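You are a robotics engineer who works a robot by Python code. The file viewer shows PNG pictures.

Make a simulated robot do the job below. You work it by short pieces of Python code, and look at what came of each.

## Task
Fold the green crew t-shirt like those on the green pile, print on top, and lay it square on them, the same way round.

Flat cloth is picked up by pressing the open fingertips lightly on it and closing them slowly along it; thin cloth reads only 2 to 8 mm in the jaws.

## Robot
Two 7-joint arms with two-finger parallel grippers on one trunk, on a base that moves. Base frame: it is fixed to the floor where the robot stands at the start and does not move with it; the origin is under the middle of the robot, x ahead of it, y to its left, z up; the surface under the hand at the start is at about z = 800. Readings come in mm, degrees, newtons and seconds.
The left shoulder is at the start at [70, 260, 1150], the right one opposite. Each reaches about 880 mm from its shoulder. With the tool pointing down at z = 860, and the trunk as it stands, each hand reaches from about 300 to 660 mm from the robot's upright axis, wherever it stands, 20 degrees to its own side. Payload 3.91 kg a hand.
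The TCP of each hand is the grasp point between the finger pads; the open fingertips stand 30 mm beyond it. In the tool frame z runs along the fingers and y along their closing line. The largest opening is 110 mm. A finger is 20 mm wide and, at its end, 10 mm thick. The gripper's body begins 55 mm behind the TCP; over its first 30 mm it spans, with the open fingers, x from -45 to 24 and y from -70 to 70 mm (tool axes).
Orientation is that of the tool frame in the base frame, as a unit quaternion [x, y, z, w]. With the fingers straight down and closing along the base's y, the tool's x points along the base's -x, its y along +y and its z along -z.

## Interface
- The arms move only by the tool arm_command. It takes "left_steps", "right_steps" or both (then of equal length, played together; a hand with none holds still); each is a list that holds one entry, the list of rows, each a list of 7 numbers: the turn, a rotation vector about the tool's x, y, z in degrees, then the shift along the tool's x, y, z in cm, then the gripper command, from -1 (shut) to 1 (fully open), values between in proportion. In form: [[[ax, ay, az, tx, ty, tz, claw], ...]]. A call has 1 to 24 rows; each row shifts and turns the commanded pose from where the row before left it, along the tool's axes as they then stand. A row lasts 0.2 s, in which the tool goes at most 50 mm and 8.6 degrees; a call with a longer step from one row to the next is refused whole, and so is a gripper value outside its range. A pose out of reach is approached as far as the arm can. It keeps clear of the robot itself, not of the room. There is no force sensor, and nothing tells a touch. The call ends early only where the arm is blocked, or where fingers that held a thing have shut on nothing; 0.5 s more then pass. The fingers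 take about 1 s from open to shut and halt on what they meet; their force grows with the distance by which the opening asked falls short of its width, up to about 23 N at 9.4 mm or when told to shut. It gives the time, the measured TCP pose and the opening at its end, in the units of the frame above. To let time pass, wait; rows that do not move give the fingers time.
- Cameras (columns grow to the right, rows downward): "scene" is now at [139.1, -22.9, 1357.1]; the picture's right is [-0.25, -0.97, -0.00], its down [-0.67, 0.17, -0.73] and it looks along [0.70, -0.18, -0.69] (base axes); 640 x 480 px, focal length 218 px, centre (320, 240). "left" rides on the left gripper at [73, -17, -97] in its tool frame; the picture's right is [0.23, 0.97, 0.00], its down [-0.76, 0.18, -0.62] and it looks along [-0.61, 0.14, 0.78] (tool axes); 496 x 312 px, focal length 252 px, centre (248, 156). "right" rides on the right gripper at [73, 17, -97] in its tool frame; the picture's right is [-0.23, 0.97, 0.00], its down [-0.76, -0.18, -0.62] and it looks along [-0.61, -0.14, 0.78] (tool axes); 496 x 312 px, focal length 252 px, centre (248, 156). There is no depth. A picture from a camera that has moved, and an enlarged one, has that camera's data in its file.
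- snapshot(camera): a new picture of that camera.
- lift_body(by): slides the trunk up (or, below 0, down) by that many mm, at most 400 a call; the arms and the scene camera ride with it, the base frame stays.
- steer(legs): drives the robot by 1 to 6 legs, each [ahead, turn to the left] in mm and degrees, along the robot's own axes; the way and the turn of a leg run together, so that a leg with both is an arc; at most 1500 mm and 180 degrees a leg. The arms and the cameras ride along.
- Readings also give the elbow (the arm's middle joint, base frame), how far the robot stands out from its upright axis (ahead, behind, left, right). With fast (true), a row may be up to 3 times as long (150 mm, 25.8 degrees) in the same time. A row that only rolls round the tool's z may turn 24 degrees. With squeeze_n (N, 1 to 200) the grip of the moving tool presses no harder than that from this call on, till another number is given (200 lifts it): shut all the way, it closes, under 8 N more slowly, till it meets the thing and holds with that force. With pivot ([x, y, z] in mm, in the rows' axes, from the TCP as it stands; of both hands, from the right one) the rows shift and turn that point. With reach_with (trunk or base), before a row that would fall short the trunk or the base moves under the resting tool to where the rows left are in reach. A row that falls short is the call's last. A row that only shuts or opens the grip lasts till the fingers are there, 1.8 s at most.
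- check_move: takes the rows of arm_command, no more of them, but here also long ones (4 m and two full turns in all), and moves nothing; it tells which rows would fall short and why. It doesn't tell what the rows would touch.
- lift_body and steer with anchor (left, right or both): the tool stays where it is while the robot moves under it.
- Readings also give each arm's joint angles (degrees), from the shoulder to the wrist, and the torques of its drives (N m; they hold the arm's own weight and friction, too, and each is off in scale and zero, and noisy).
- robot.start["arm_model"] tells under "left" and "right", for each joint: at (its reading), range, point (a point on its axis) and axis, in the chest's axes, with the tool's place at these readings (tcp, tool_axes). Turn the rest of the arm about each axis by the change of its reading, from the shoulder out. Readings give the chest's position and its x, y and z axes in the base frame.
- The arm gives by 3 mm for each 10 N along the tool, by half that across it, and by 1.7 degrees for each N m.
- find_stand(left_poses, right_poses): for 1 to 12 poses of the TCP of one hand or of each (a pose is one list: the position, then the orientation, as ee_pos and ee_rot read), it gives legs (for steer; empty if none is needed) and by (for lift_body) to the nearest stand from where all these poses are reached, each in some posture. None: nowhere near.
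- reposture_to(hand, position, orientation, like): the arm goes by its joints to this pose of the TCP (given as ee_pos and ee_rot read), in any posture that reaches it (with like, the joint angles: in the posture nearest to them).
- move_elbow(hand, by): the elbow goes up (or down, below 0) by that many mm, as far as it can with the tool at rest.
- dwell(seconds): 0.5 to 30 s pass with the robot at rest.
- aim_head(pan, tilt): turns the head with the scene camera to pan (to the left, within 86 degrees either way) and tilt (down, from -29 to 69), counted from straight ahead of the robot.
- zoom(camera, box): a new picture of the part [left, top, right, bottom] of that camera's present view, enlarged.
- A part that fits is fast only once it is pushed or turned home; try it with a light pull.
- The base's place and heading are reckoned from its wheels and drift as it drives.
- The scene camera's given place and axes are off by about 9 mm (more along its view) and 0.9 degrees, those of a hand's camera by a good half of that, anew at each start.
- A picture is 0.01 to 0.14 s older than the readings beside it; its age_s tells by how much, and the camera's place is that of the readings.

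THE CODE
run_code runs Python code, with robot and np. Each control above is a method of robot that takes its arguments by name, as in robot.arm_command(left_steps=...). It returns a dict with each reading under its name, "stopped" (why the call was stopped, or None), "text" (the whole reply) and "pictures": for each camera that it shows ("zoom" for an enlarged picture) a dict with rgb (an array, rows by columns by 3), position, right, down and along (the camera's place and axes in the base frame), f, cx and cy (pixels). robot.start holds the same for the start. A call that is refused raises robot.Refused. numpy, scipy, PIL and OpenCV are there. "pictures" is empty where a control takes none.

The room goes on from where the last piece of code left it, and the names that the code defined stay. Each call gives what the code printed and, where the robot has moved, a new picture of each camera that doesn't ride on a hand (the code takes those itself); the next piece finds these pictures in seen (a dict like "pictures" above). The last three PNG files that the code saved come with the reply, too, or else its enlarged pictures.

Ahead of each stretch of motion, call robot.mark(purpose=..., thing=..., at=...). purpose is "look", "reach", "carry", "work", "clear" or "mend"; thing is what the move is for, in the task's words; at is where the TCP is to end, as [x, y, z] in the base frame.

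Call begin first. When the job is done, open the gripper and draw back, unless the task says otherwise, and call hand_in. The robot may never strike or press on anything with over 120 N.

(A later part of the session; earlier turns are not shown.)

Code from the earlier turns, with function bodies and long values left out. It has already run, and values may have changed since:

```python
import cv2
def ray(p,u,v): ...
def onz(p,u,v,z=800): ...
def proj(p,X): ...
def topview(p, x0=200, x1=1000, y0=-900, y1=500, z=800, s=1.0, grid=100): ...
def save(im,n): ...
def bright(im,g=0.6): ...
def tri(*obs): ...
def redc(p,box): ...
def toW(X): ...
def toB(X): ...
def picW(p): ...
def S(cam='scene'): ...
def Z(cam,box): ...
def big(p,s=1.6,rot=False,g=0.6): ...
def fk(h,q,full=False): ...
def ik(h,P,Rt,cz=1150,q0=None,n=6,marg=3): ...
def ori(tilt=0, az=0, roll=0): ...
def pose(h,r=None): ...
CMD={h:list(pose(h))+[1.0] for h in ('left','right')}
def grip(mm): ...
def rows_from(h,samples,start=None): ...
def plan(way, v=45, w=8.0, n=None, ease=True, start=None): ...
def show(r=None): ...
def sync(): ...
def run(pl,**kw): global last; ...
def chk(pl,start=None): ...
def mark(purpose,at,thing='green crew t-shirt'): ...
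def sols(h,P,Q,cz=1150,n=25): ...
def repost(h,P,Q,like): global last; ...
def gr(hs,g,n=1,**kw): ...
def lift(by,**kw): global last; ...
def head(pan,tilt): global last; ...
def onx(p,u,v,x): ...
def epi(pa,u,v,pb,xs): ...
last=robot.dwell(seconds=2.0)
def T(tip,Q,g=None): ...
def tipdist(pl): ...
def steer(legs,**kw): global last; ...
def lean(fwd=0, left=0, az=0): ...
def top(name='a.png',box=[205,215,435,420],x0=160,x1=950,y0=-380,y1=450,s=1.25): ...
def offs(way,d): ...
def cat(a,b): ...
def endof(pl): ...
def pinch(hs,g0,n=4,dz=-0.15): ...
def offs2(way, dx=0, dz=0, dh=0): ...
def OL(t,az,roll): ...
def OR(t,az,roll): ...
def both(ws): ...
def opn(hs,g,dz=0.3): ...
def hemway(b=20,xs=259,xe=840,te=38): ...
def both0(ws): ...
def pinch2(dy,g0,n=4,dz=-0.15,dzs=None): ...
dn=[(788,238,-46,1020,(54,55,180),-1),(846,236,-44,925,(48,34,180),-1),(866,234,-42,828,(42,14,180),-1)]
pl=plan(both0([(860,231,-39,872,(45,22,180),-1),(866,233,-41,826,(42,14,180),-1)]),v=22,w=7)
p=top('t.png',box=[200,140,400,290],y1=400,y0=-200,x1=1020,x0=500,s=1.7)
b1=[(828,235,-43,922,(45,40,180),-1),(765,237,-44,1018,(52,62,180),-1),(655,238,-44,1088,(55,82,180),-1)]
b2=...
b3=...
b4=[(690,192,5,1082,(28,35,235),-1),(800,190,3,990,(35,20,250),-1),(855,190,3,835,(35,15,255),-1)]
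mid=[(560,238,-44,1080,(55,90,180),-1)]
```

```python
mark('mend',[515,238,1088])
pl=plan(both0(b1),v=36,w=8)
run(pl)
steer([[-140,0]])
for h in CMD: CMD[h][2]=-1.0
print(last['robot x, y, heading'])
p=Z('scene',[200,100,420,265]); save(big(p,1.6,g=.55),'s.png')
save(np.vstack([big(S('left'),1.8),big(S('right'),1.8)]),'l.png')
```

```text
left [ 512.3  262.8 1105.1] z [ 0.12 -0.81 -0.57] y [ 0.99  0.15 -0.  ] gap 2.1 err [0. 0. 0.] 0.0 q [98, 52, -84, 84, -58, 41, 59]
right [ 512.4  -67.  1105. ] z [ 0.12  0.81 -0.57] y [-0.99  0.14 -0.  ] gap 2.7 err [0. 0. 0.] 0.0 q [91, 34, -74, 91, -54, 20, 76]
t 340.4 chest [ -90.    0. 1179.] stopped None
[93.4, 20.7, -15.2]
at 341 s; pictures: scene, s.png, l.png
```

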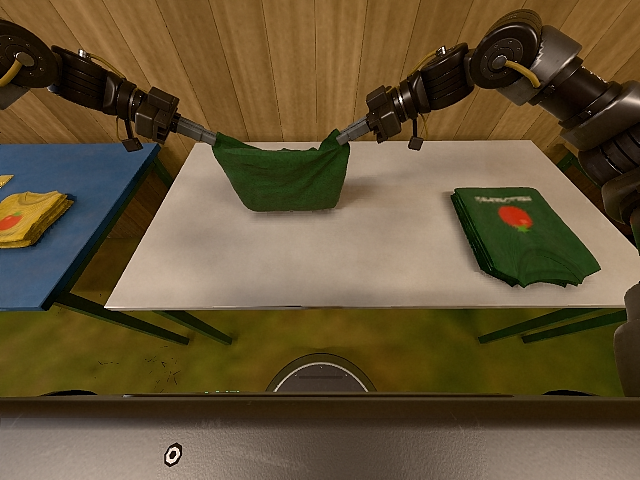

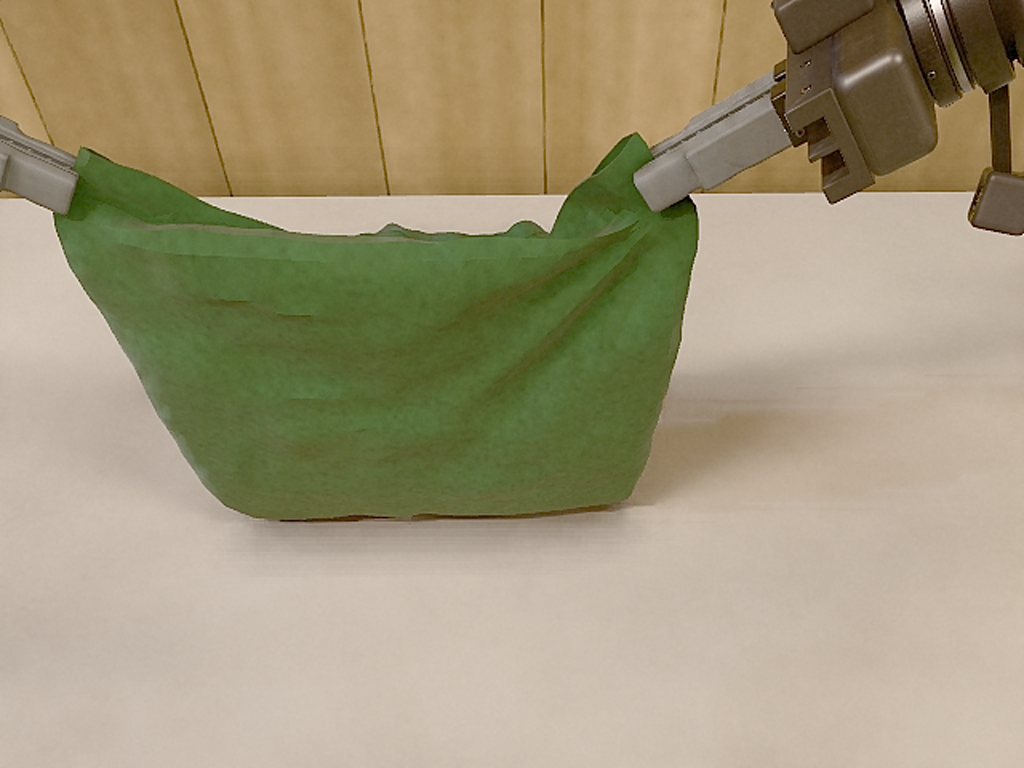

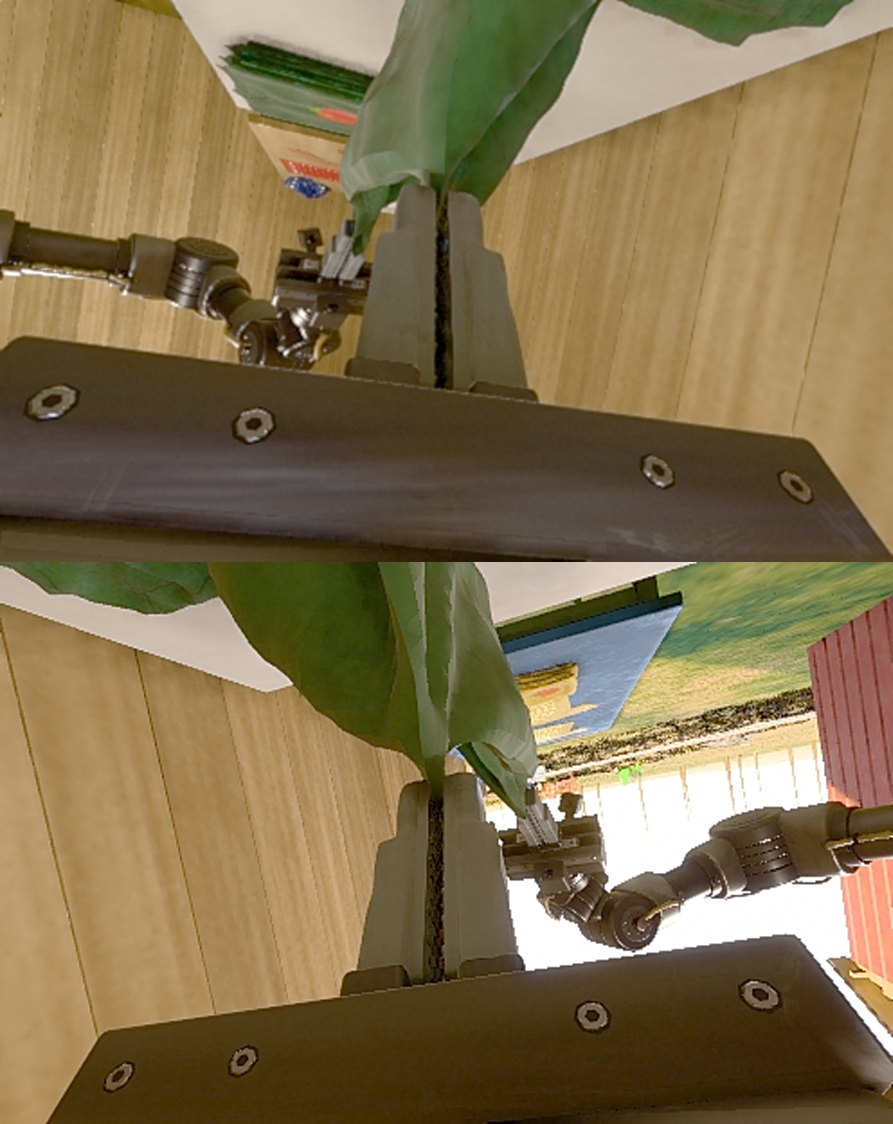

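```python
mark('mend',[268,242,814])
b2=[(440,239,-43,1015,(52,95,180),-1),(362,240,-43,925,(45,110,180),-1),(305,241,-43,860,(28,142,180),-1),(268,242,-43,815,(15,178,182),-1)]
pl=plan(both0(b2),v=34,w=8)
if 'every row' in chk(pl): run(pl)
show()
p=top('t.png',box=[210,135,410,320],y1=500,y0=-300)
p=Z('scene',[190,140,430,320]); save(big(p,1.6,g=.55),'s.png')
```

```text
17 rows: every row is in reach
left [275.8 242.9 843.4] z [-0.26 -0.01 -0.97] y [ 0.   -1.    0.01] gap 2.1 err [ 0.   0.6 -0.6] 0.2 q [94, 36, -115, 124, -70, 6, -4]
right [276.3 -43.5 843.7] z [-0.26  0.01 -0.97] y [ 0.   -1.   -0.01] gap 2.9 err [ 0.5 -0.2 -0.3] 0.2 q [92, 6, -109, 110, -67, 10, 14]
t 345.5 chest [ -89.    0. 1179.] stopped None
at 346 s; pictures: scene, t.png, s.png
```

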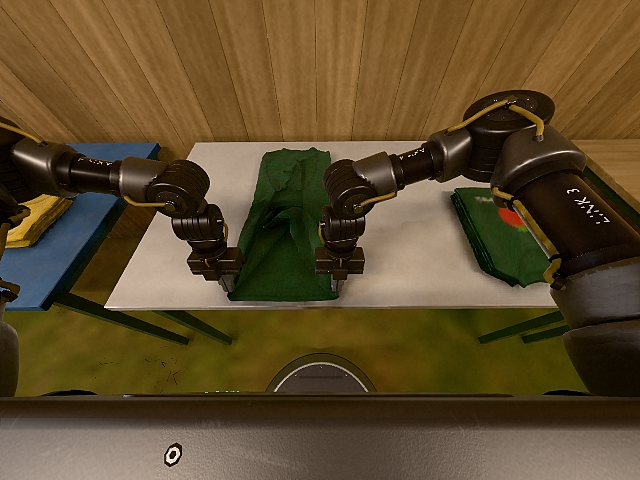

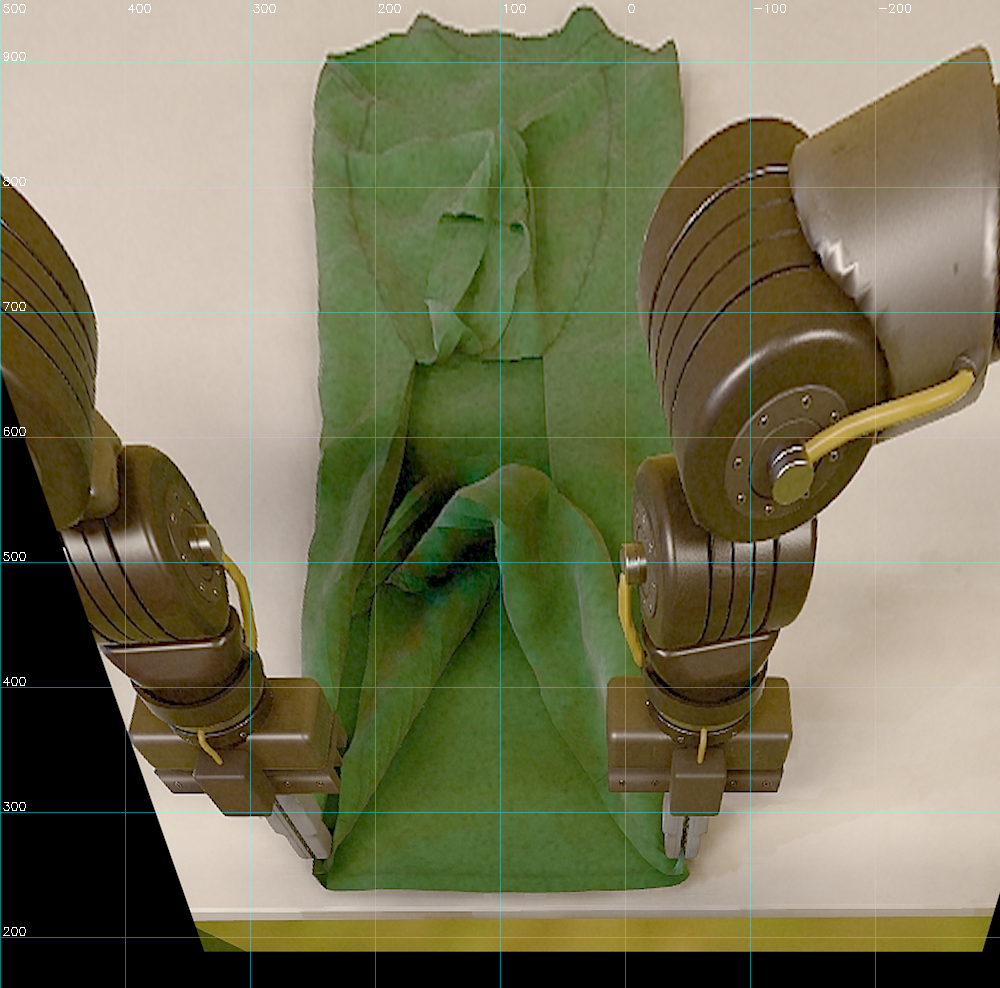

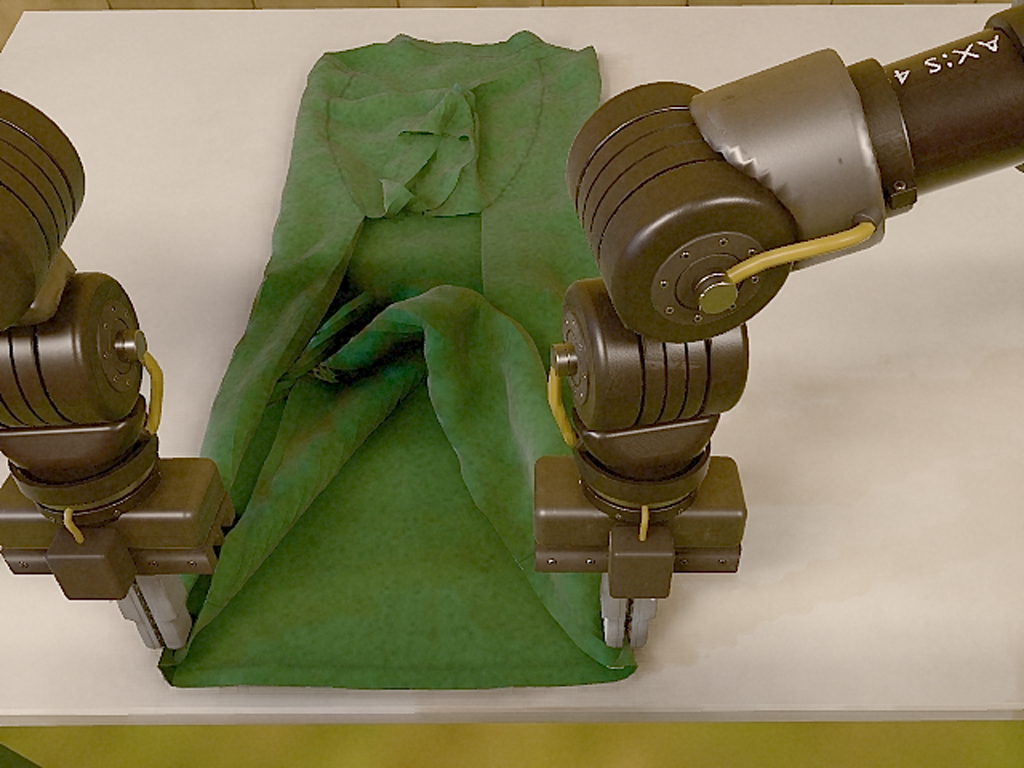

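```python
mark('mend',[290,300,900])
opn(['left','right'],26)
way=both0([(270,250,-52,850,(15,170,180),grip(32)),(290,310,-110,905,(20,120,190),grip(36))])
pl=plan(way,v=36,w=8)
if 'every row' in chk(pl): run(pl)
show()
p=top('t.png',box=[210,135,410,320],y1=500,y0=-300)
a_=Z('scene',[220,190,350,310]); save(big(a_,1.8,g=.5),'s.png')
save(np.vstack([big(S('left'),1.8),big(S('right'),1.8)]),'l.png')
```

```text
8 rows: every row is in reach
left [294.4 319.8 932.3] z [-0.17 -0.29 -0.94] y [ 0.77 -0.64  0.06] gap 35.1 err [-0.8  0.9 -0.9] 0.2 q [104, 61, -109, 125, -70, 19, 25]
right [ 295.  -118.9  933. ] z [-0.17  0.3  -0.94] y [-0.77 -0.63 -0.06] gap 34.8 err [-0.1 -0.  -0.2] 0.2 q [97, 32, -99, 127, -64, 10, 57]
t 349.1 chest [ -89.    0. 1180.] stopped None
at 349 s; pictures: scene, t.png, s.png, l.png
```

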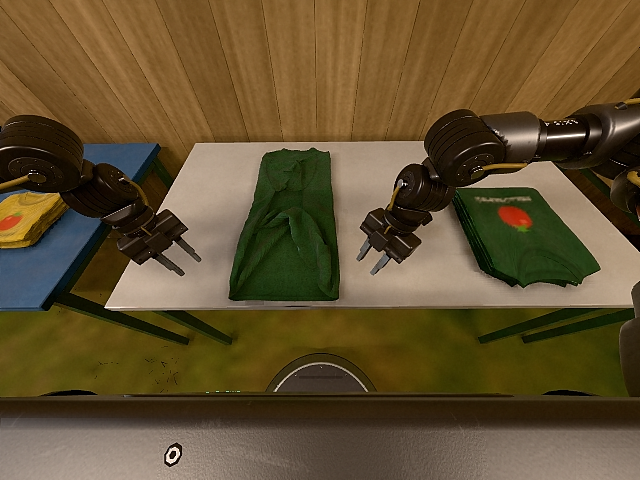

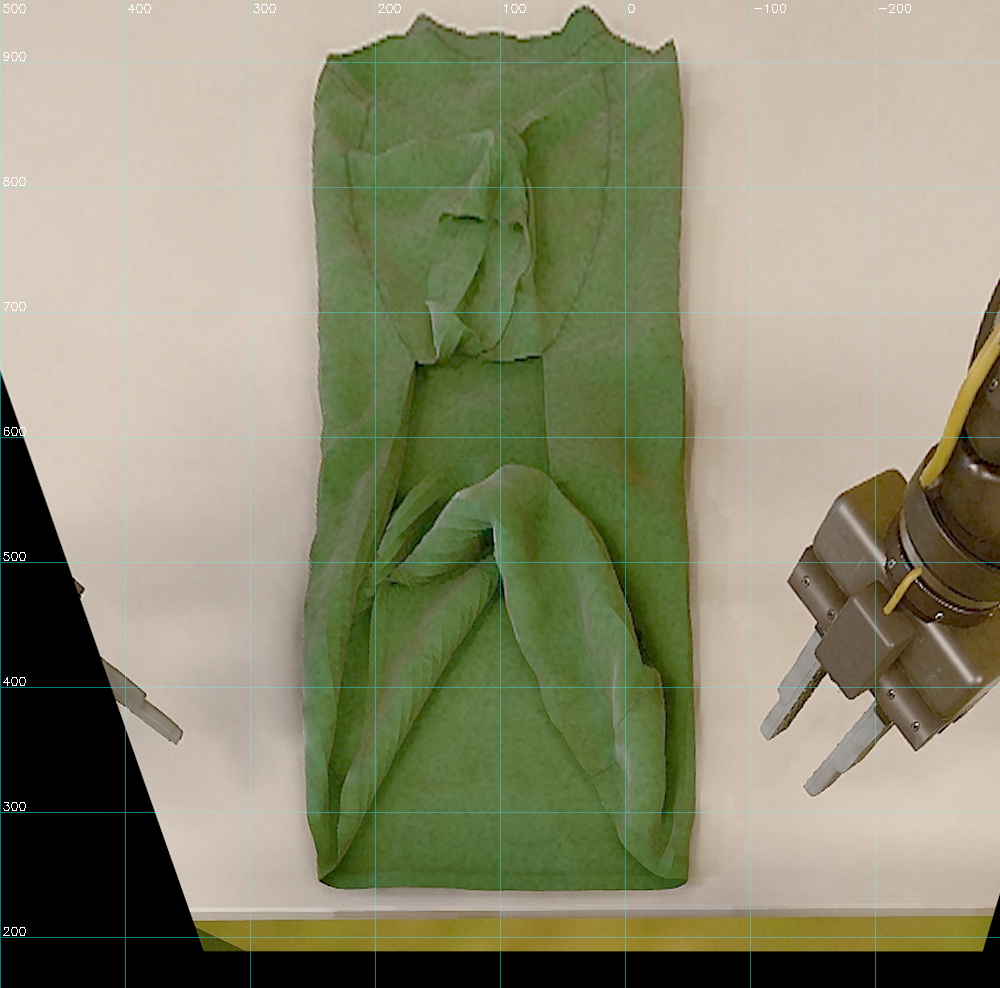

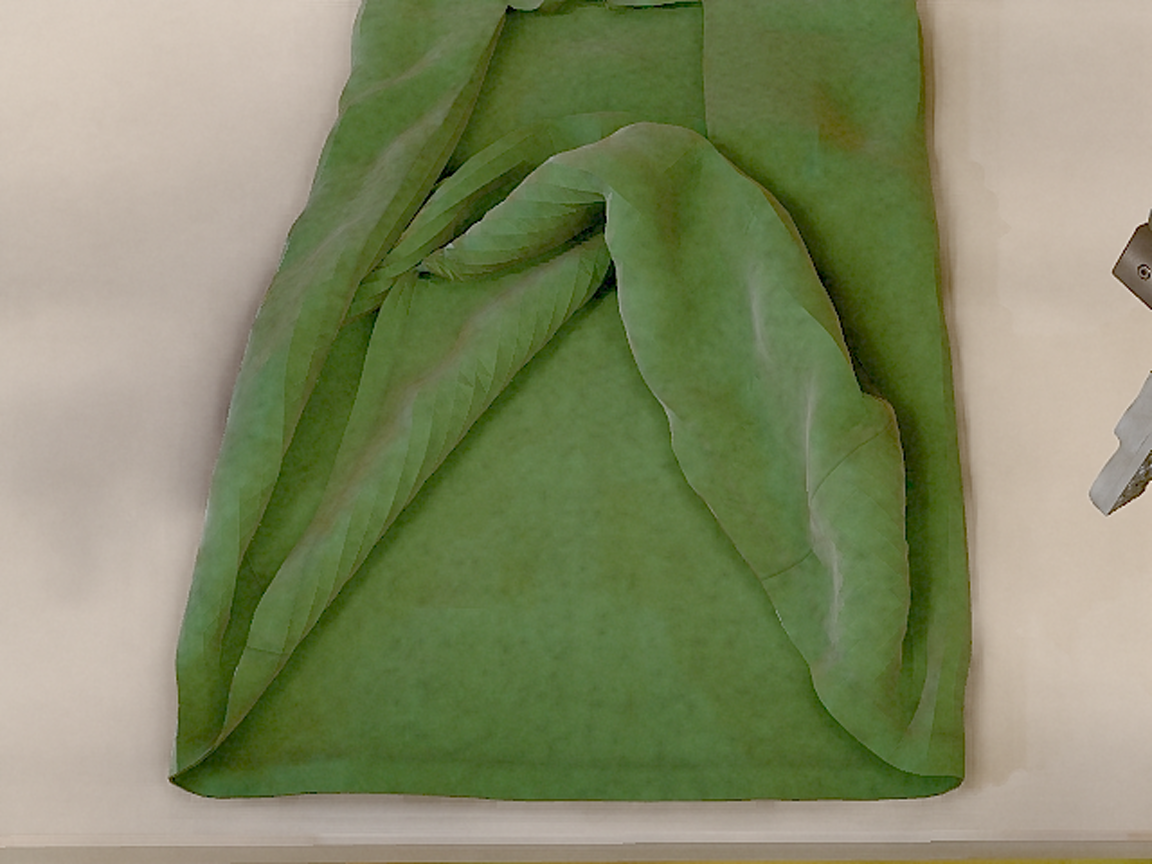

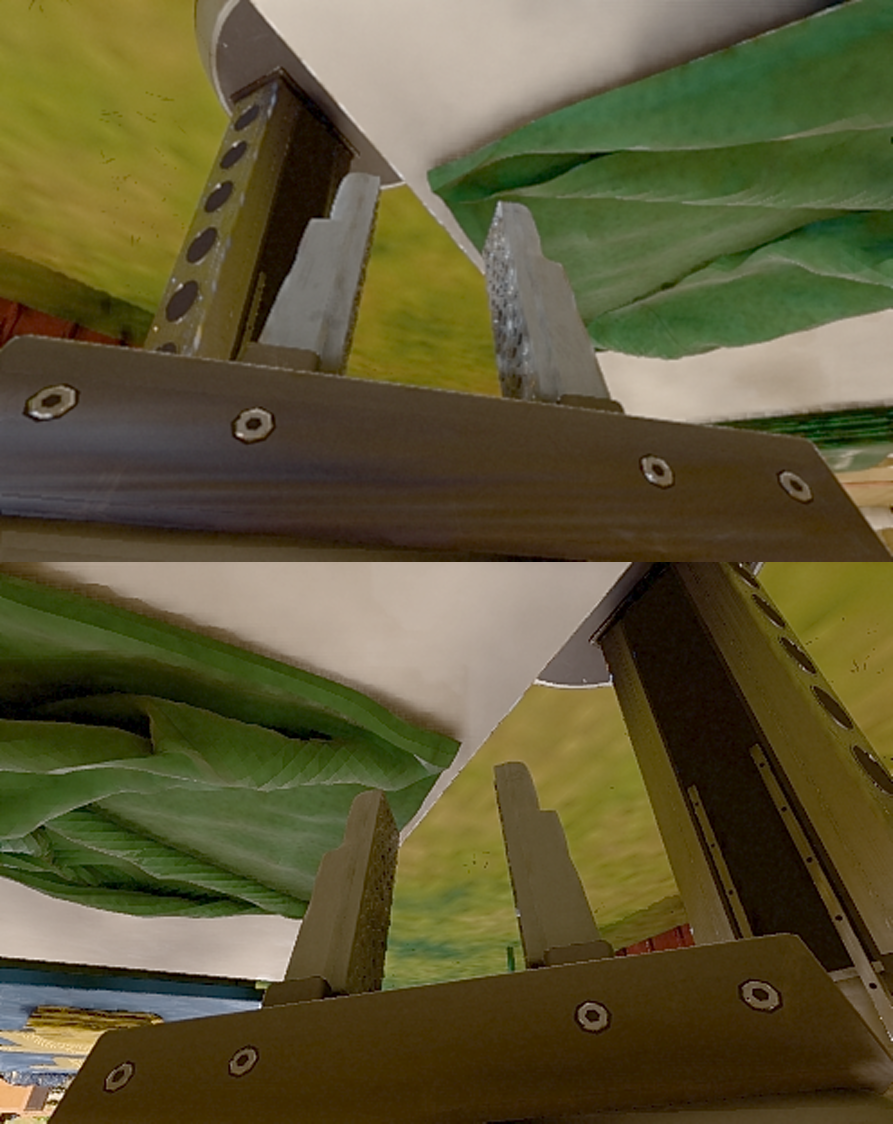

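```python
a_=Z('scene',[225,240,285,305]); b_=Z('scene',[290,230,350,300])
A=big(a_,1.7,g=.5);B=big(b_,1.7,g=.5)
def enh(im):
    g=cv2.cvtColor(im,cv2.COLOR_RGB2GRAY).astype(np.float32);bl=cv2.GaussianBlur(g,(0,0),12);g2=cv2.GaussianBlur(g,(0,0),1.2)
    return np.clip(128+(g2-bl)*6+(bl-110)*.8,0,255).astype(np.uint8)
print(A.shape,B.shape)
save(np.hstack([A,np.dstack([enh(A)]*3)]),'s.png');save(np.hstack([B,np.dstack([enh(B)]*3)]),'t.png')
pl_=Z('left',[220,20,496,200]);save(big(pl_,2.2,g=.55),'l.png')
```

```text
(816, 1088, 3) (816, 1088, 3)
at 349 s; pictures: l.png
```

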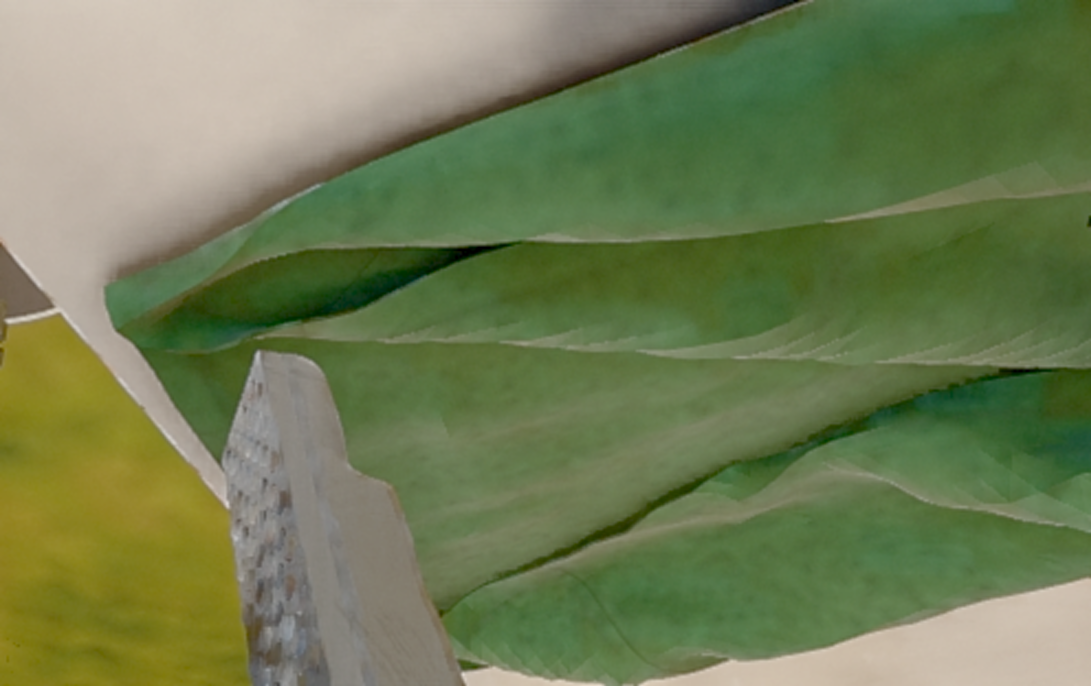

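View /tmp/s.png

```text
The path /tmp/s.png does not exist. Please provide a valid path.
```

```python
import os;print(os.getcwd())
save(np.hstack([A[:,150:900],np.dstack([enh(A)]*3)[:,150:900]]),'s1.png');save(np.hstack([B[:,150:900],np.dstack([enh(B)]*3)[:,150:900]]),'t1.png')
```

```text
/workdir/runs/start0
at 349 s; pictures: s1.png, t1.png
```

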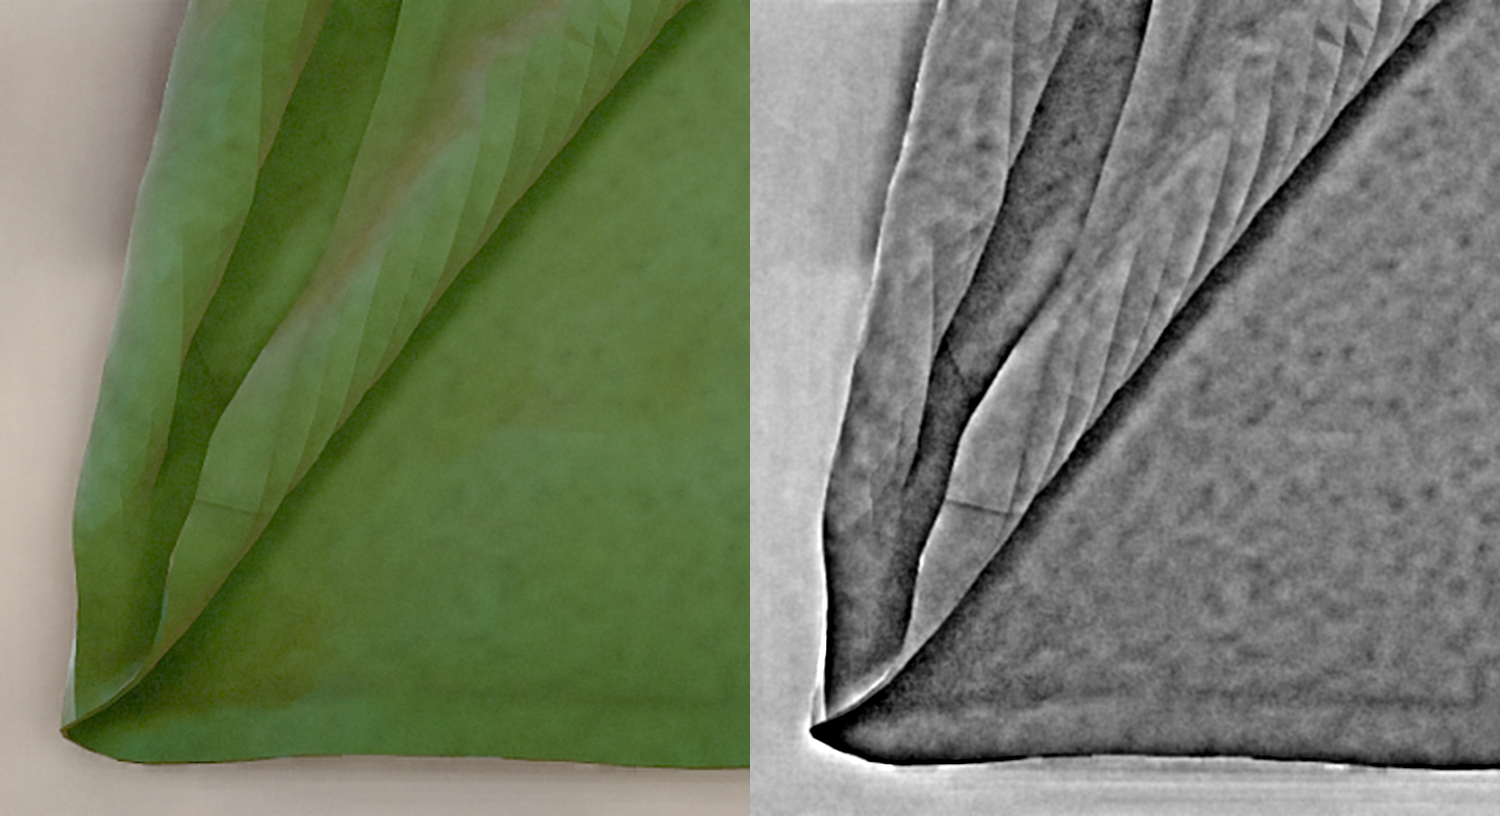

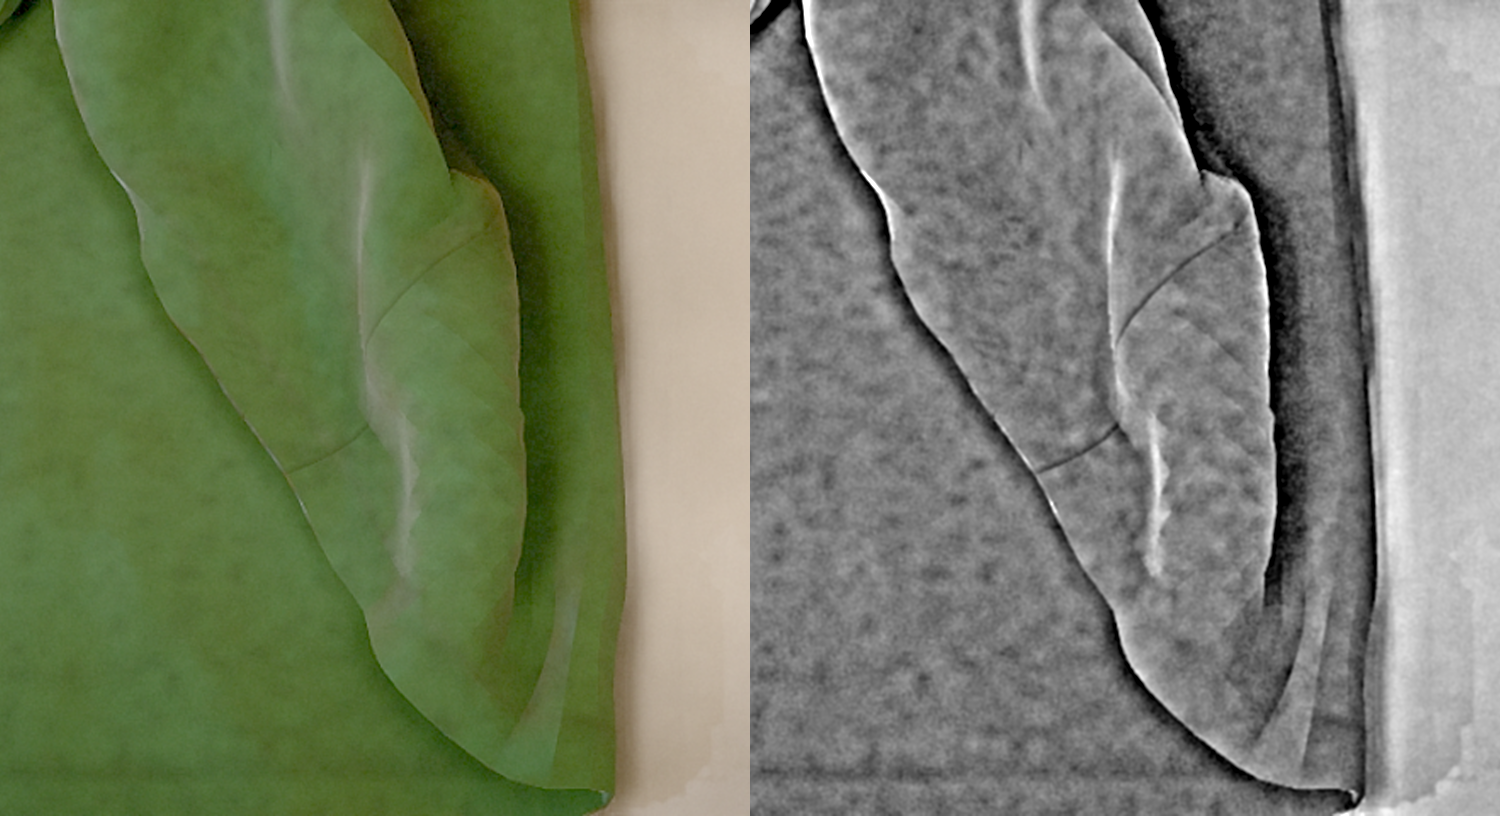

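```python
mark('mend',[296,214,850])
way={'left':[T([296,214,850],OL(8,120,180),grip(38))],'right':[T([324,20,855],OR(8,120,180),grip(38))]}
pl=plan(way,v=36,w=8)
ps0=Z('scene',[220,190,350,310])
if 'every row' in chk(pl): run(pl)
show()
L_=S('left');R_=S('right')
save(big(L_,2.4,g=.5),'l.png');save(big(R_,2.4,g=.5),'r.png')
```

```text
6 rows: every row is in reach
left [297.4 217.6 878.7] z [-0.08 -0.12 -0.99] y [ 0.87 -0.5  -0.  ] gap 38.1 err [-0.7 -0.  -1. ] 0.4 q [97, 39, -110, 130, -68, -1, 59]
right [326.8  16.5 884. ] z [-0.08  0.12 -0.99] y [-0.87 -0.5   0.01] gap 37.8 err [ 0.7  0.1 -0.7] 0.4 q [94, 2, -102, 105, -70, 3, 73]
t 350.8 chest [ -89.   -0. 1180.] stopped None
at 351 s; pictures: scene, l.png, r.png
```

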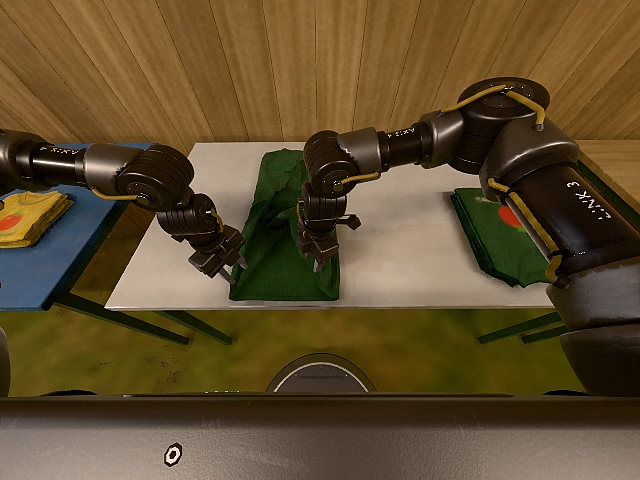

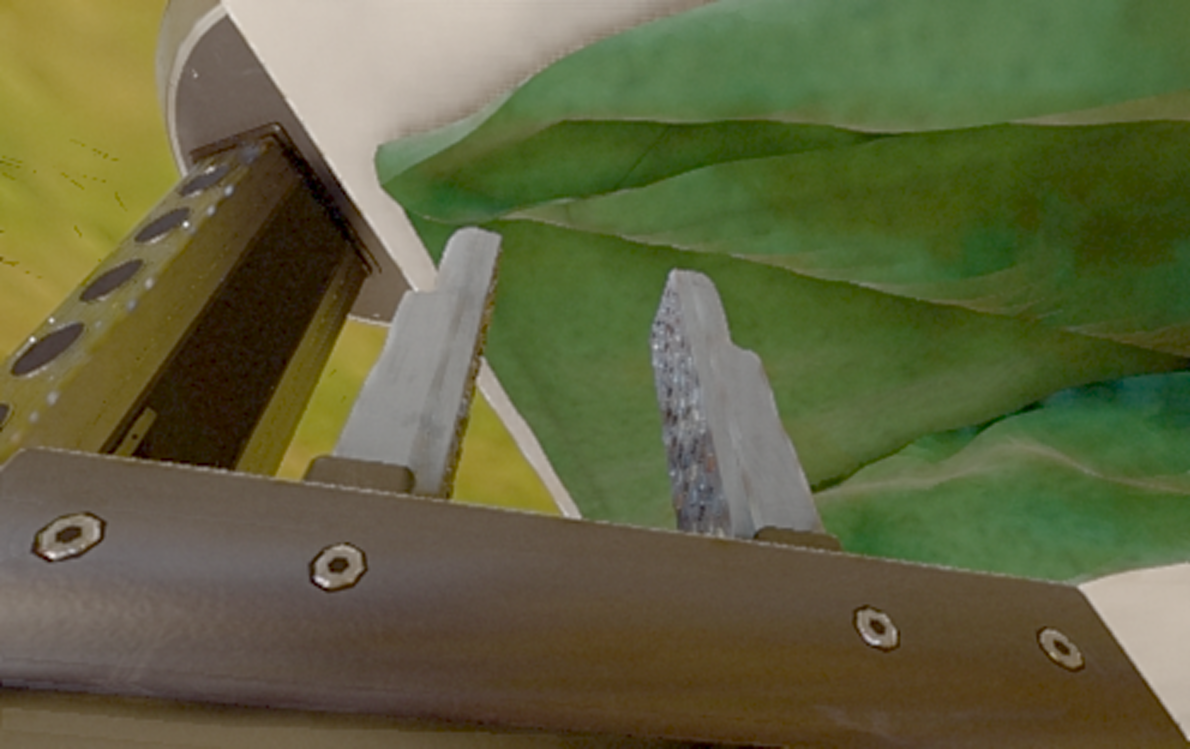

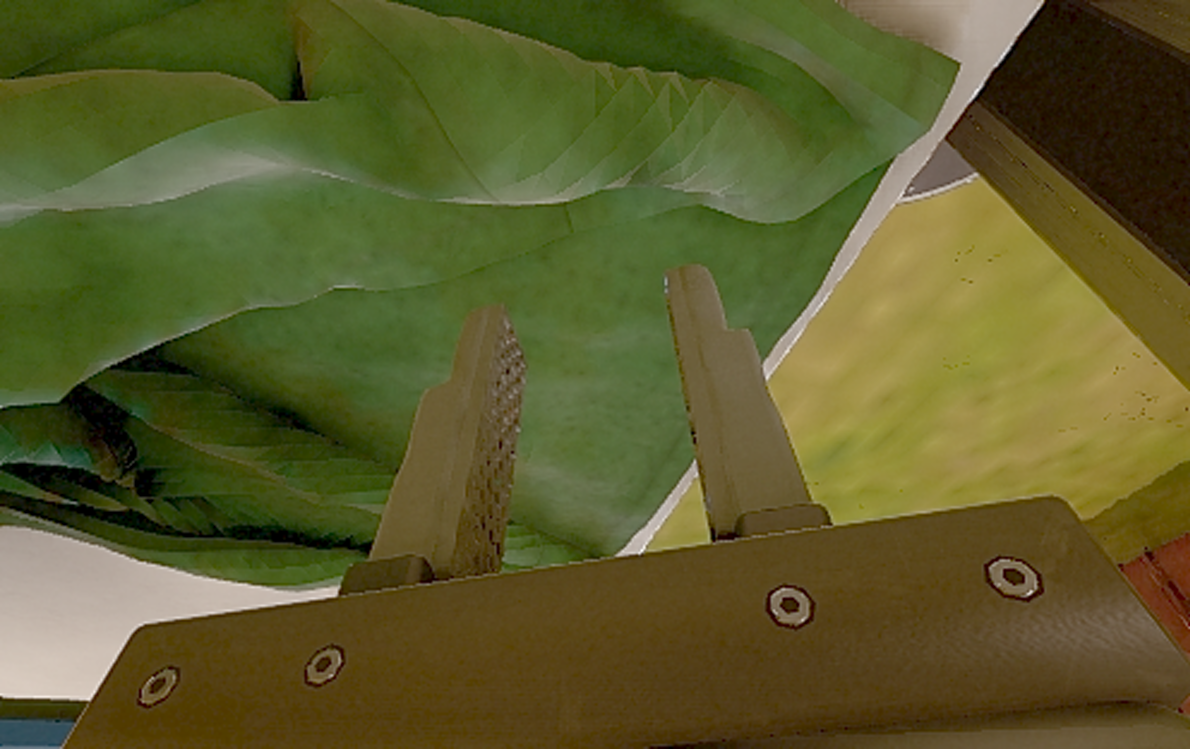

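```python
print('L edge',tri((a_,(150+263)/1.7,513/1.7),(L_,557/2.4,227/2.4)))
print('L top',tri((a_,(150+197)/1.7,501/1.7),(L_,577/2.4,200/2.4)))
print('L corner',tri((a_,(150+62)/1.7,732/1.7),(L_,380/2.4,180/2.4)))
print('R edge',tri((b_,(150+287)/1.7,472/1.7),(R_,573/2.4,232/2.4)))
print('R ridge',tri((b_,(150+368)/1.7,350/1.7),(R_,492/2.4,197/2.4)))
print('R corner',tri((b_,(150+603)/1.7,792/1.7),(R_,930/2.4,130/2.4)))
```

```text
L edge (array([285.8, 209.6, 815.9]), [4.8, 4.8])
L top (array([291.2, 220.9, 818.7]), [0.2, 0.2])
L corner (array([240.8, 239.4, 815.4]), [0.2, 0.2])
R edge (array([324.6,  28.5, 814.7]), [3.3, 3.3])
R ridge (array([348.6,   9.8, 835.4]), [5.2, 5.2])
R corner (array([243.7, -36.2, 819.8]), [10.8, 10.8])
at 351 s; pictures: none, as the robot has not moved
```

```python
mark('mend',[289,215,806])
way={'left':[T([289,215,806],OL(8,120,180),grip(38))],'right':[T([326,21,806],OR(8,120,180),grip(38))]}
run(plan(way,v=20))
save(np.vstack([big(S('left'),1.8),big(S('right'),1.8)]),'l0.png')
pinch(['left','right'],38);show()
way={'left':[T([283,224,845],OL(10,115,185),-1)],'right':[T([315,5,850],OR(10,115,185),-1)]}
run(plan(way,v=20));show()
save(np.vstack([big(S('left'),1.8),big(S('right'),1.8)]),'l.png')
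a_=Z('scene',[210,190,370,310]); save(big(a_,1.6,g=.5),'s.png')
```

```text
left [289.9 219.5 835.1] z [-0.07 -0.12 -0.99] y [ 0.87 -0.5  -0.01] gap 0.0 err [-1.2  0.9 -0.5] 0.3 q [91, 38, -112, 128, -66, -8, 56]
right [328.9  17.5 834.7] z [-0.07  0.12 -0.99] y [-0.87 -0.5   0.  ] gap 0.0 err [ 0.8  0.2 -0.9] 0.3 q [89, 1, -106, 101, -66, -1, 69]
t 364.2 chest [ -89.    0. 1180.] stopped None
left [283.8 229.6 873.4] z [-0.07 -0.16 -0.99] y [ 0.87 -0.5   0.02] gap 0.0 err [-1.4  0.9 -1.1] 0.2 q [95, 43, -109, 133, -67, -3, 57]
right [3.178e+02 5.000e-01 8.787e+02] z [-0.07  0.15 -0.99] y [-0.87 -0.5  -0.02] gap 0.0 err [ 0.6  0.3 -0.8] 0.2 q [93, 6, -102, 110, -68, 1, 73]
t 365.5 chest [ -89.    0. 1180.] stopped None
at 366 s; pictures: scene, l0.png, l.png, s.png
```

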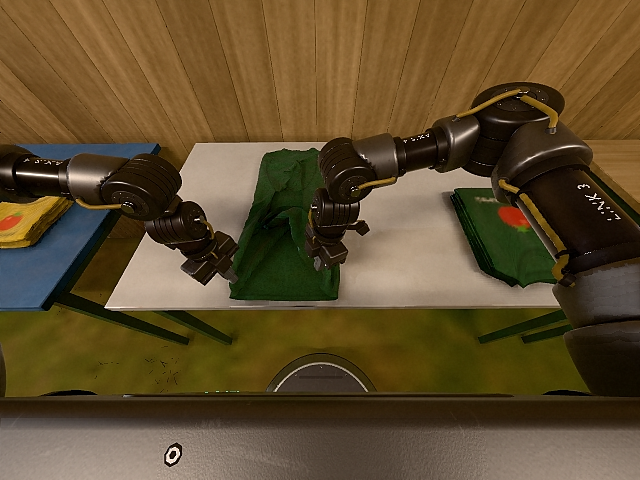

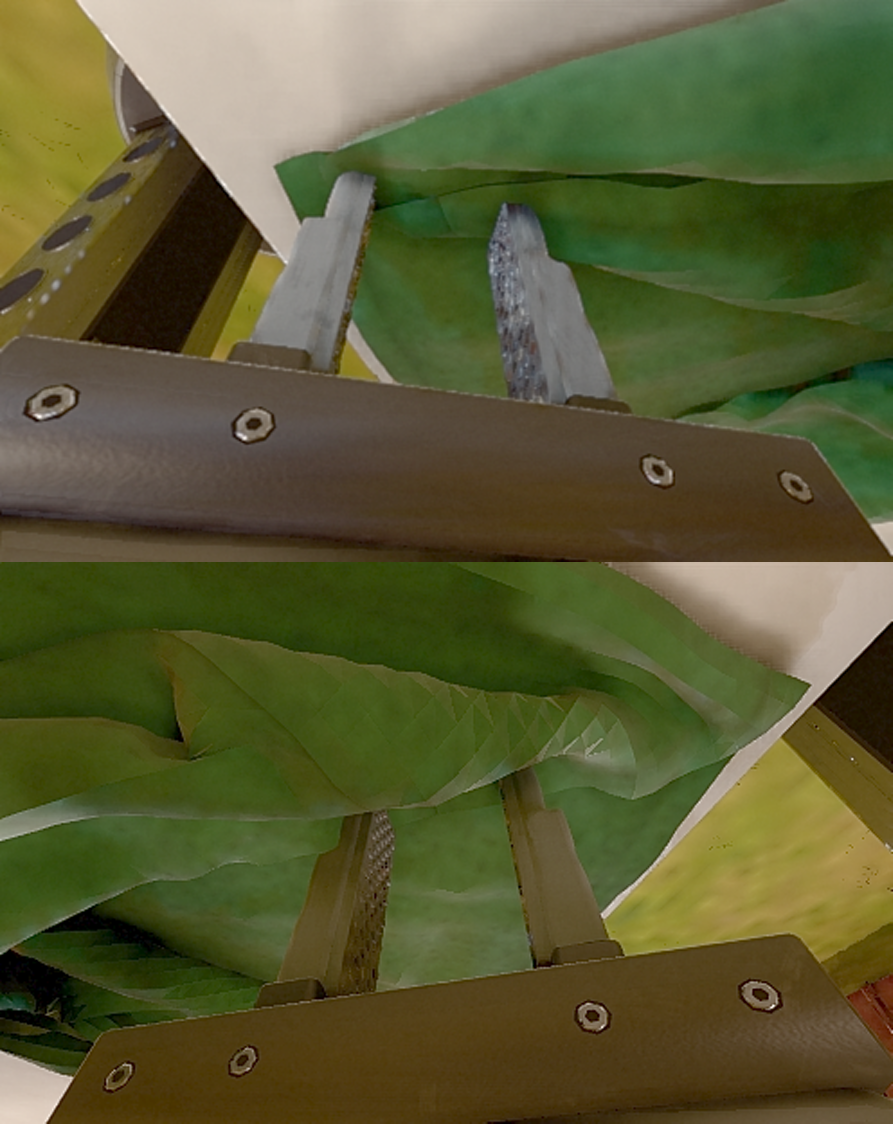

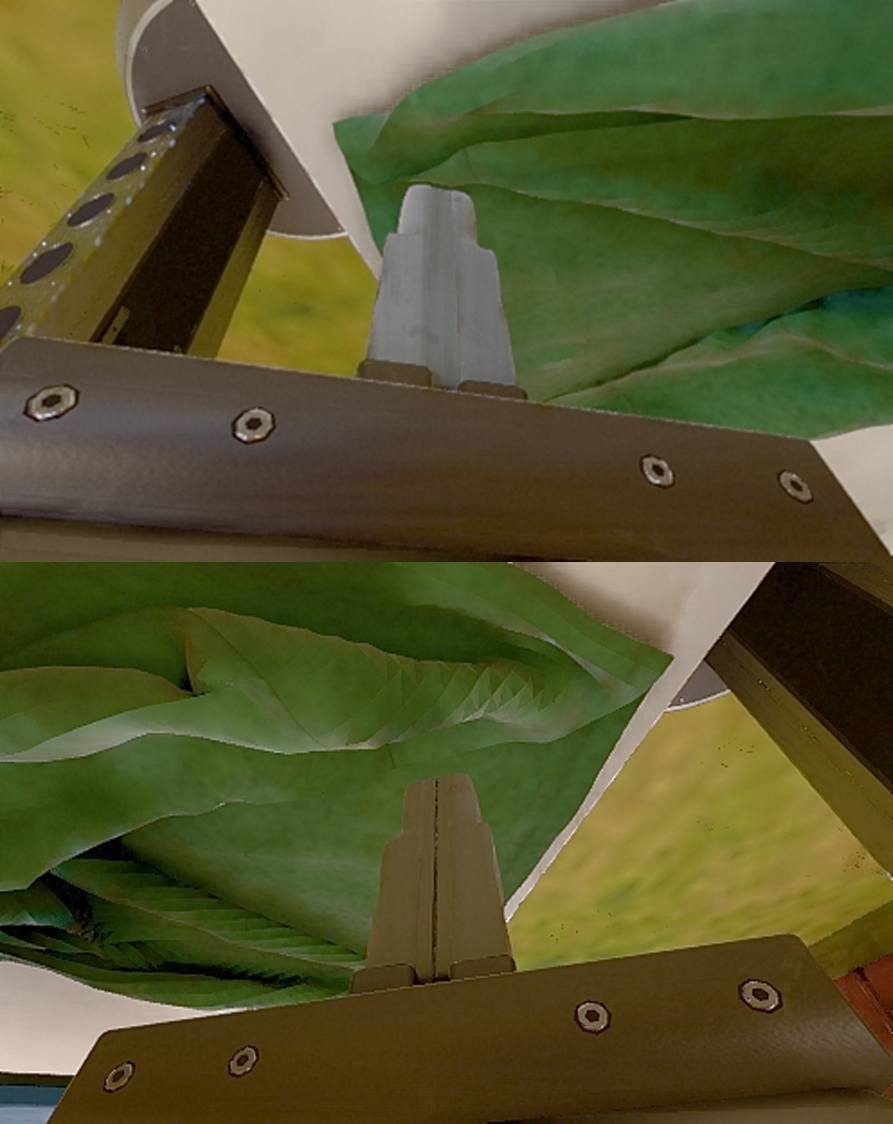

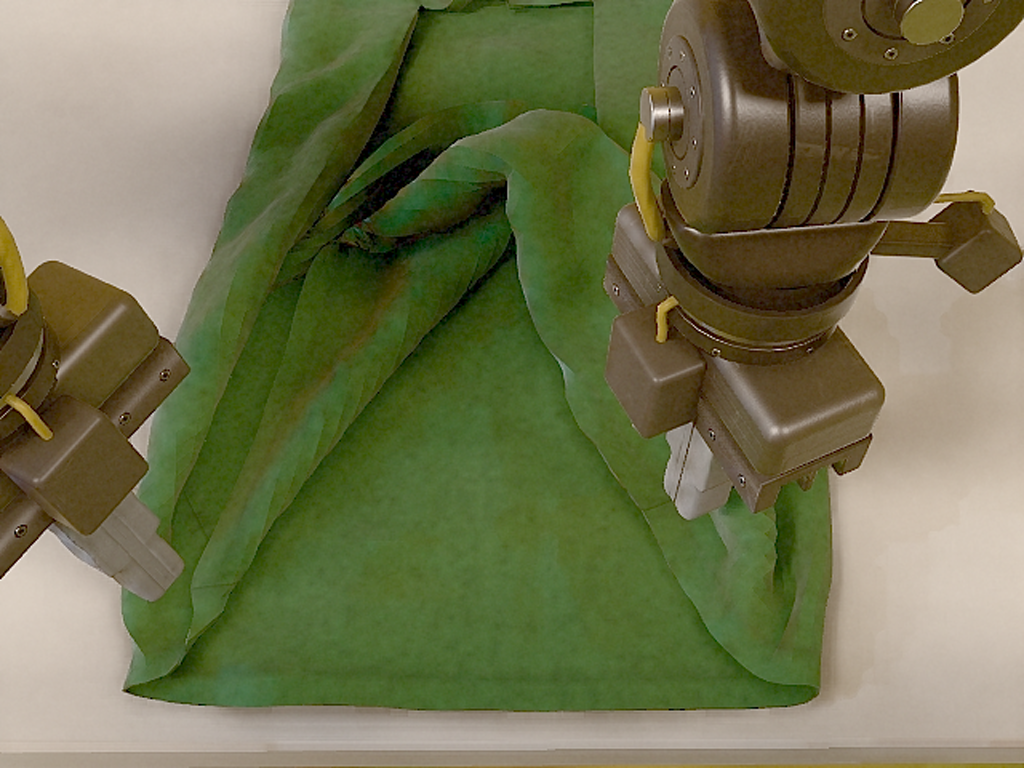

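```python
mark('mend',[290,217,842])
way={'left':[T([290,217,842],OL(0,30,180),grip(30))],'right':[T([328,17,848],OR(0,30,180),grip(40))]}
pl=plan(way,v=36,w=20)
if 'every row' in chk(pl): run(pl,fast=True)
show()
L_=S('left');R_=S('right')
def dots(p,pts,s=2.4):
    im=big(p,s,g=.5)
    for X in pts:
        u,v=proj(p,X)*s;cv2.circle(im,(int(u),int(v)),4,(255,0,0),1)
    return im
save(dots(L_,[(287,211,815),(291,221,819)]),'l.png');save(dots(R_,[(323,27,814),(345,10,830)]),'r.png')
a2=Z('scene',[225,240,345,305]); save(big(a2,1.8,g=.5),'s.png')
```

```text
6 rows: every row is in reach
left [288.6 218.  871.3] z [-0. -0. -1.] y [ 0.5   0.87 -0.  ] gap 29.5 err [-1.4  1.  -0.7] 0.1 q [98, 32, -113, 134, -72, -8, 159]
right [328.3  17.6 877.6] z [-0.01 -0.   -1.  ] y [-0.5   0.87  0.  ] gap 40.4 err [ 0.3  0.6 -0.4] 0.4 q [97, -4, -107, 103, -71, 3, 167]
t 367.2 chest [ -89.    0. 1179.] stopped None
at 367 s; pictures: scene, l.png, r.png, s.png
```

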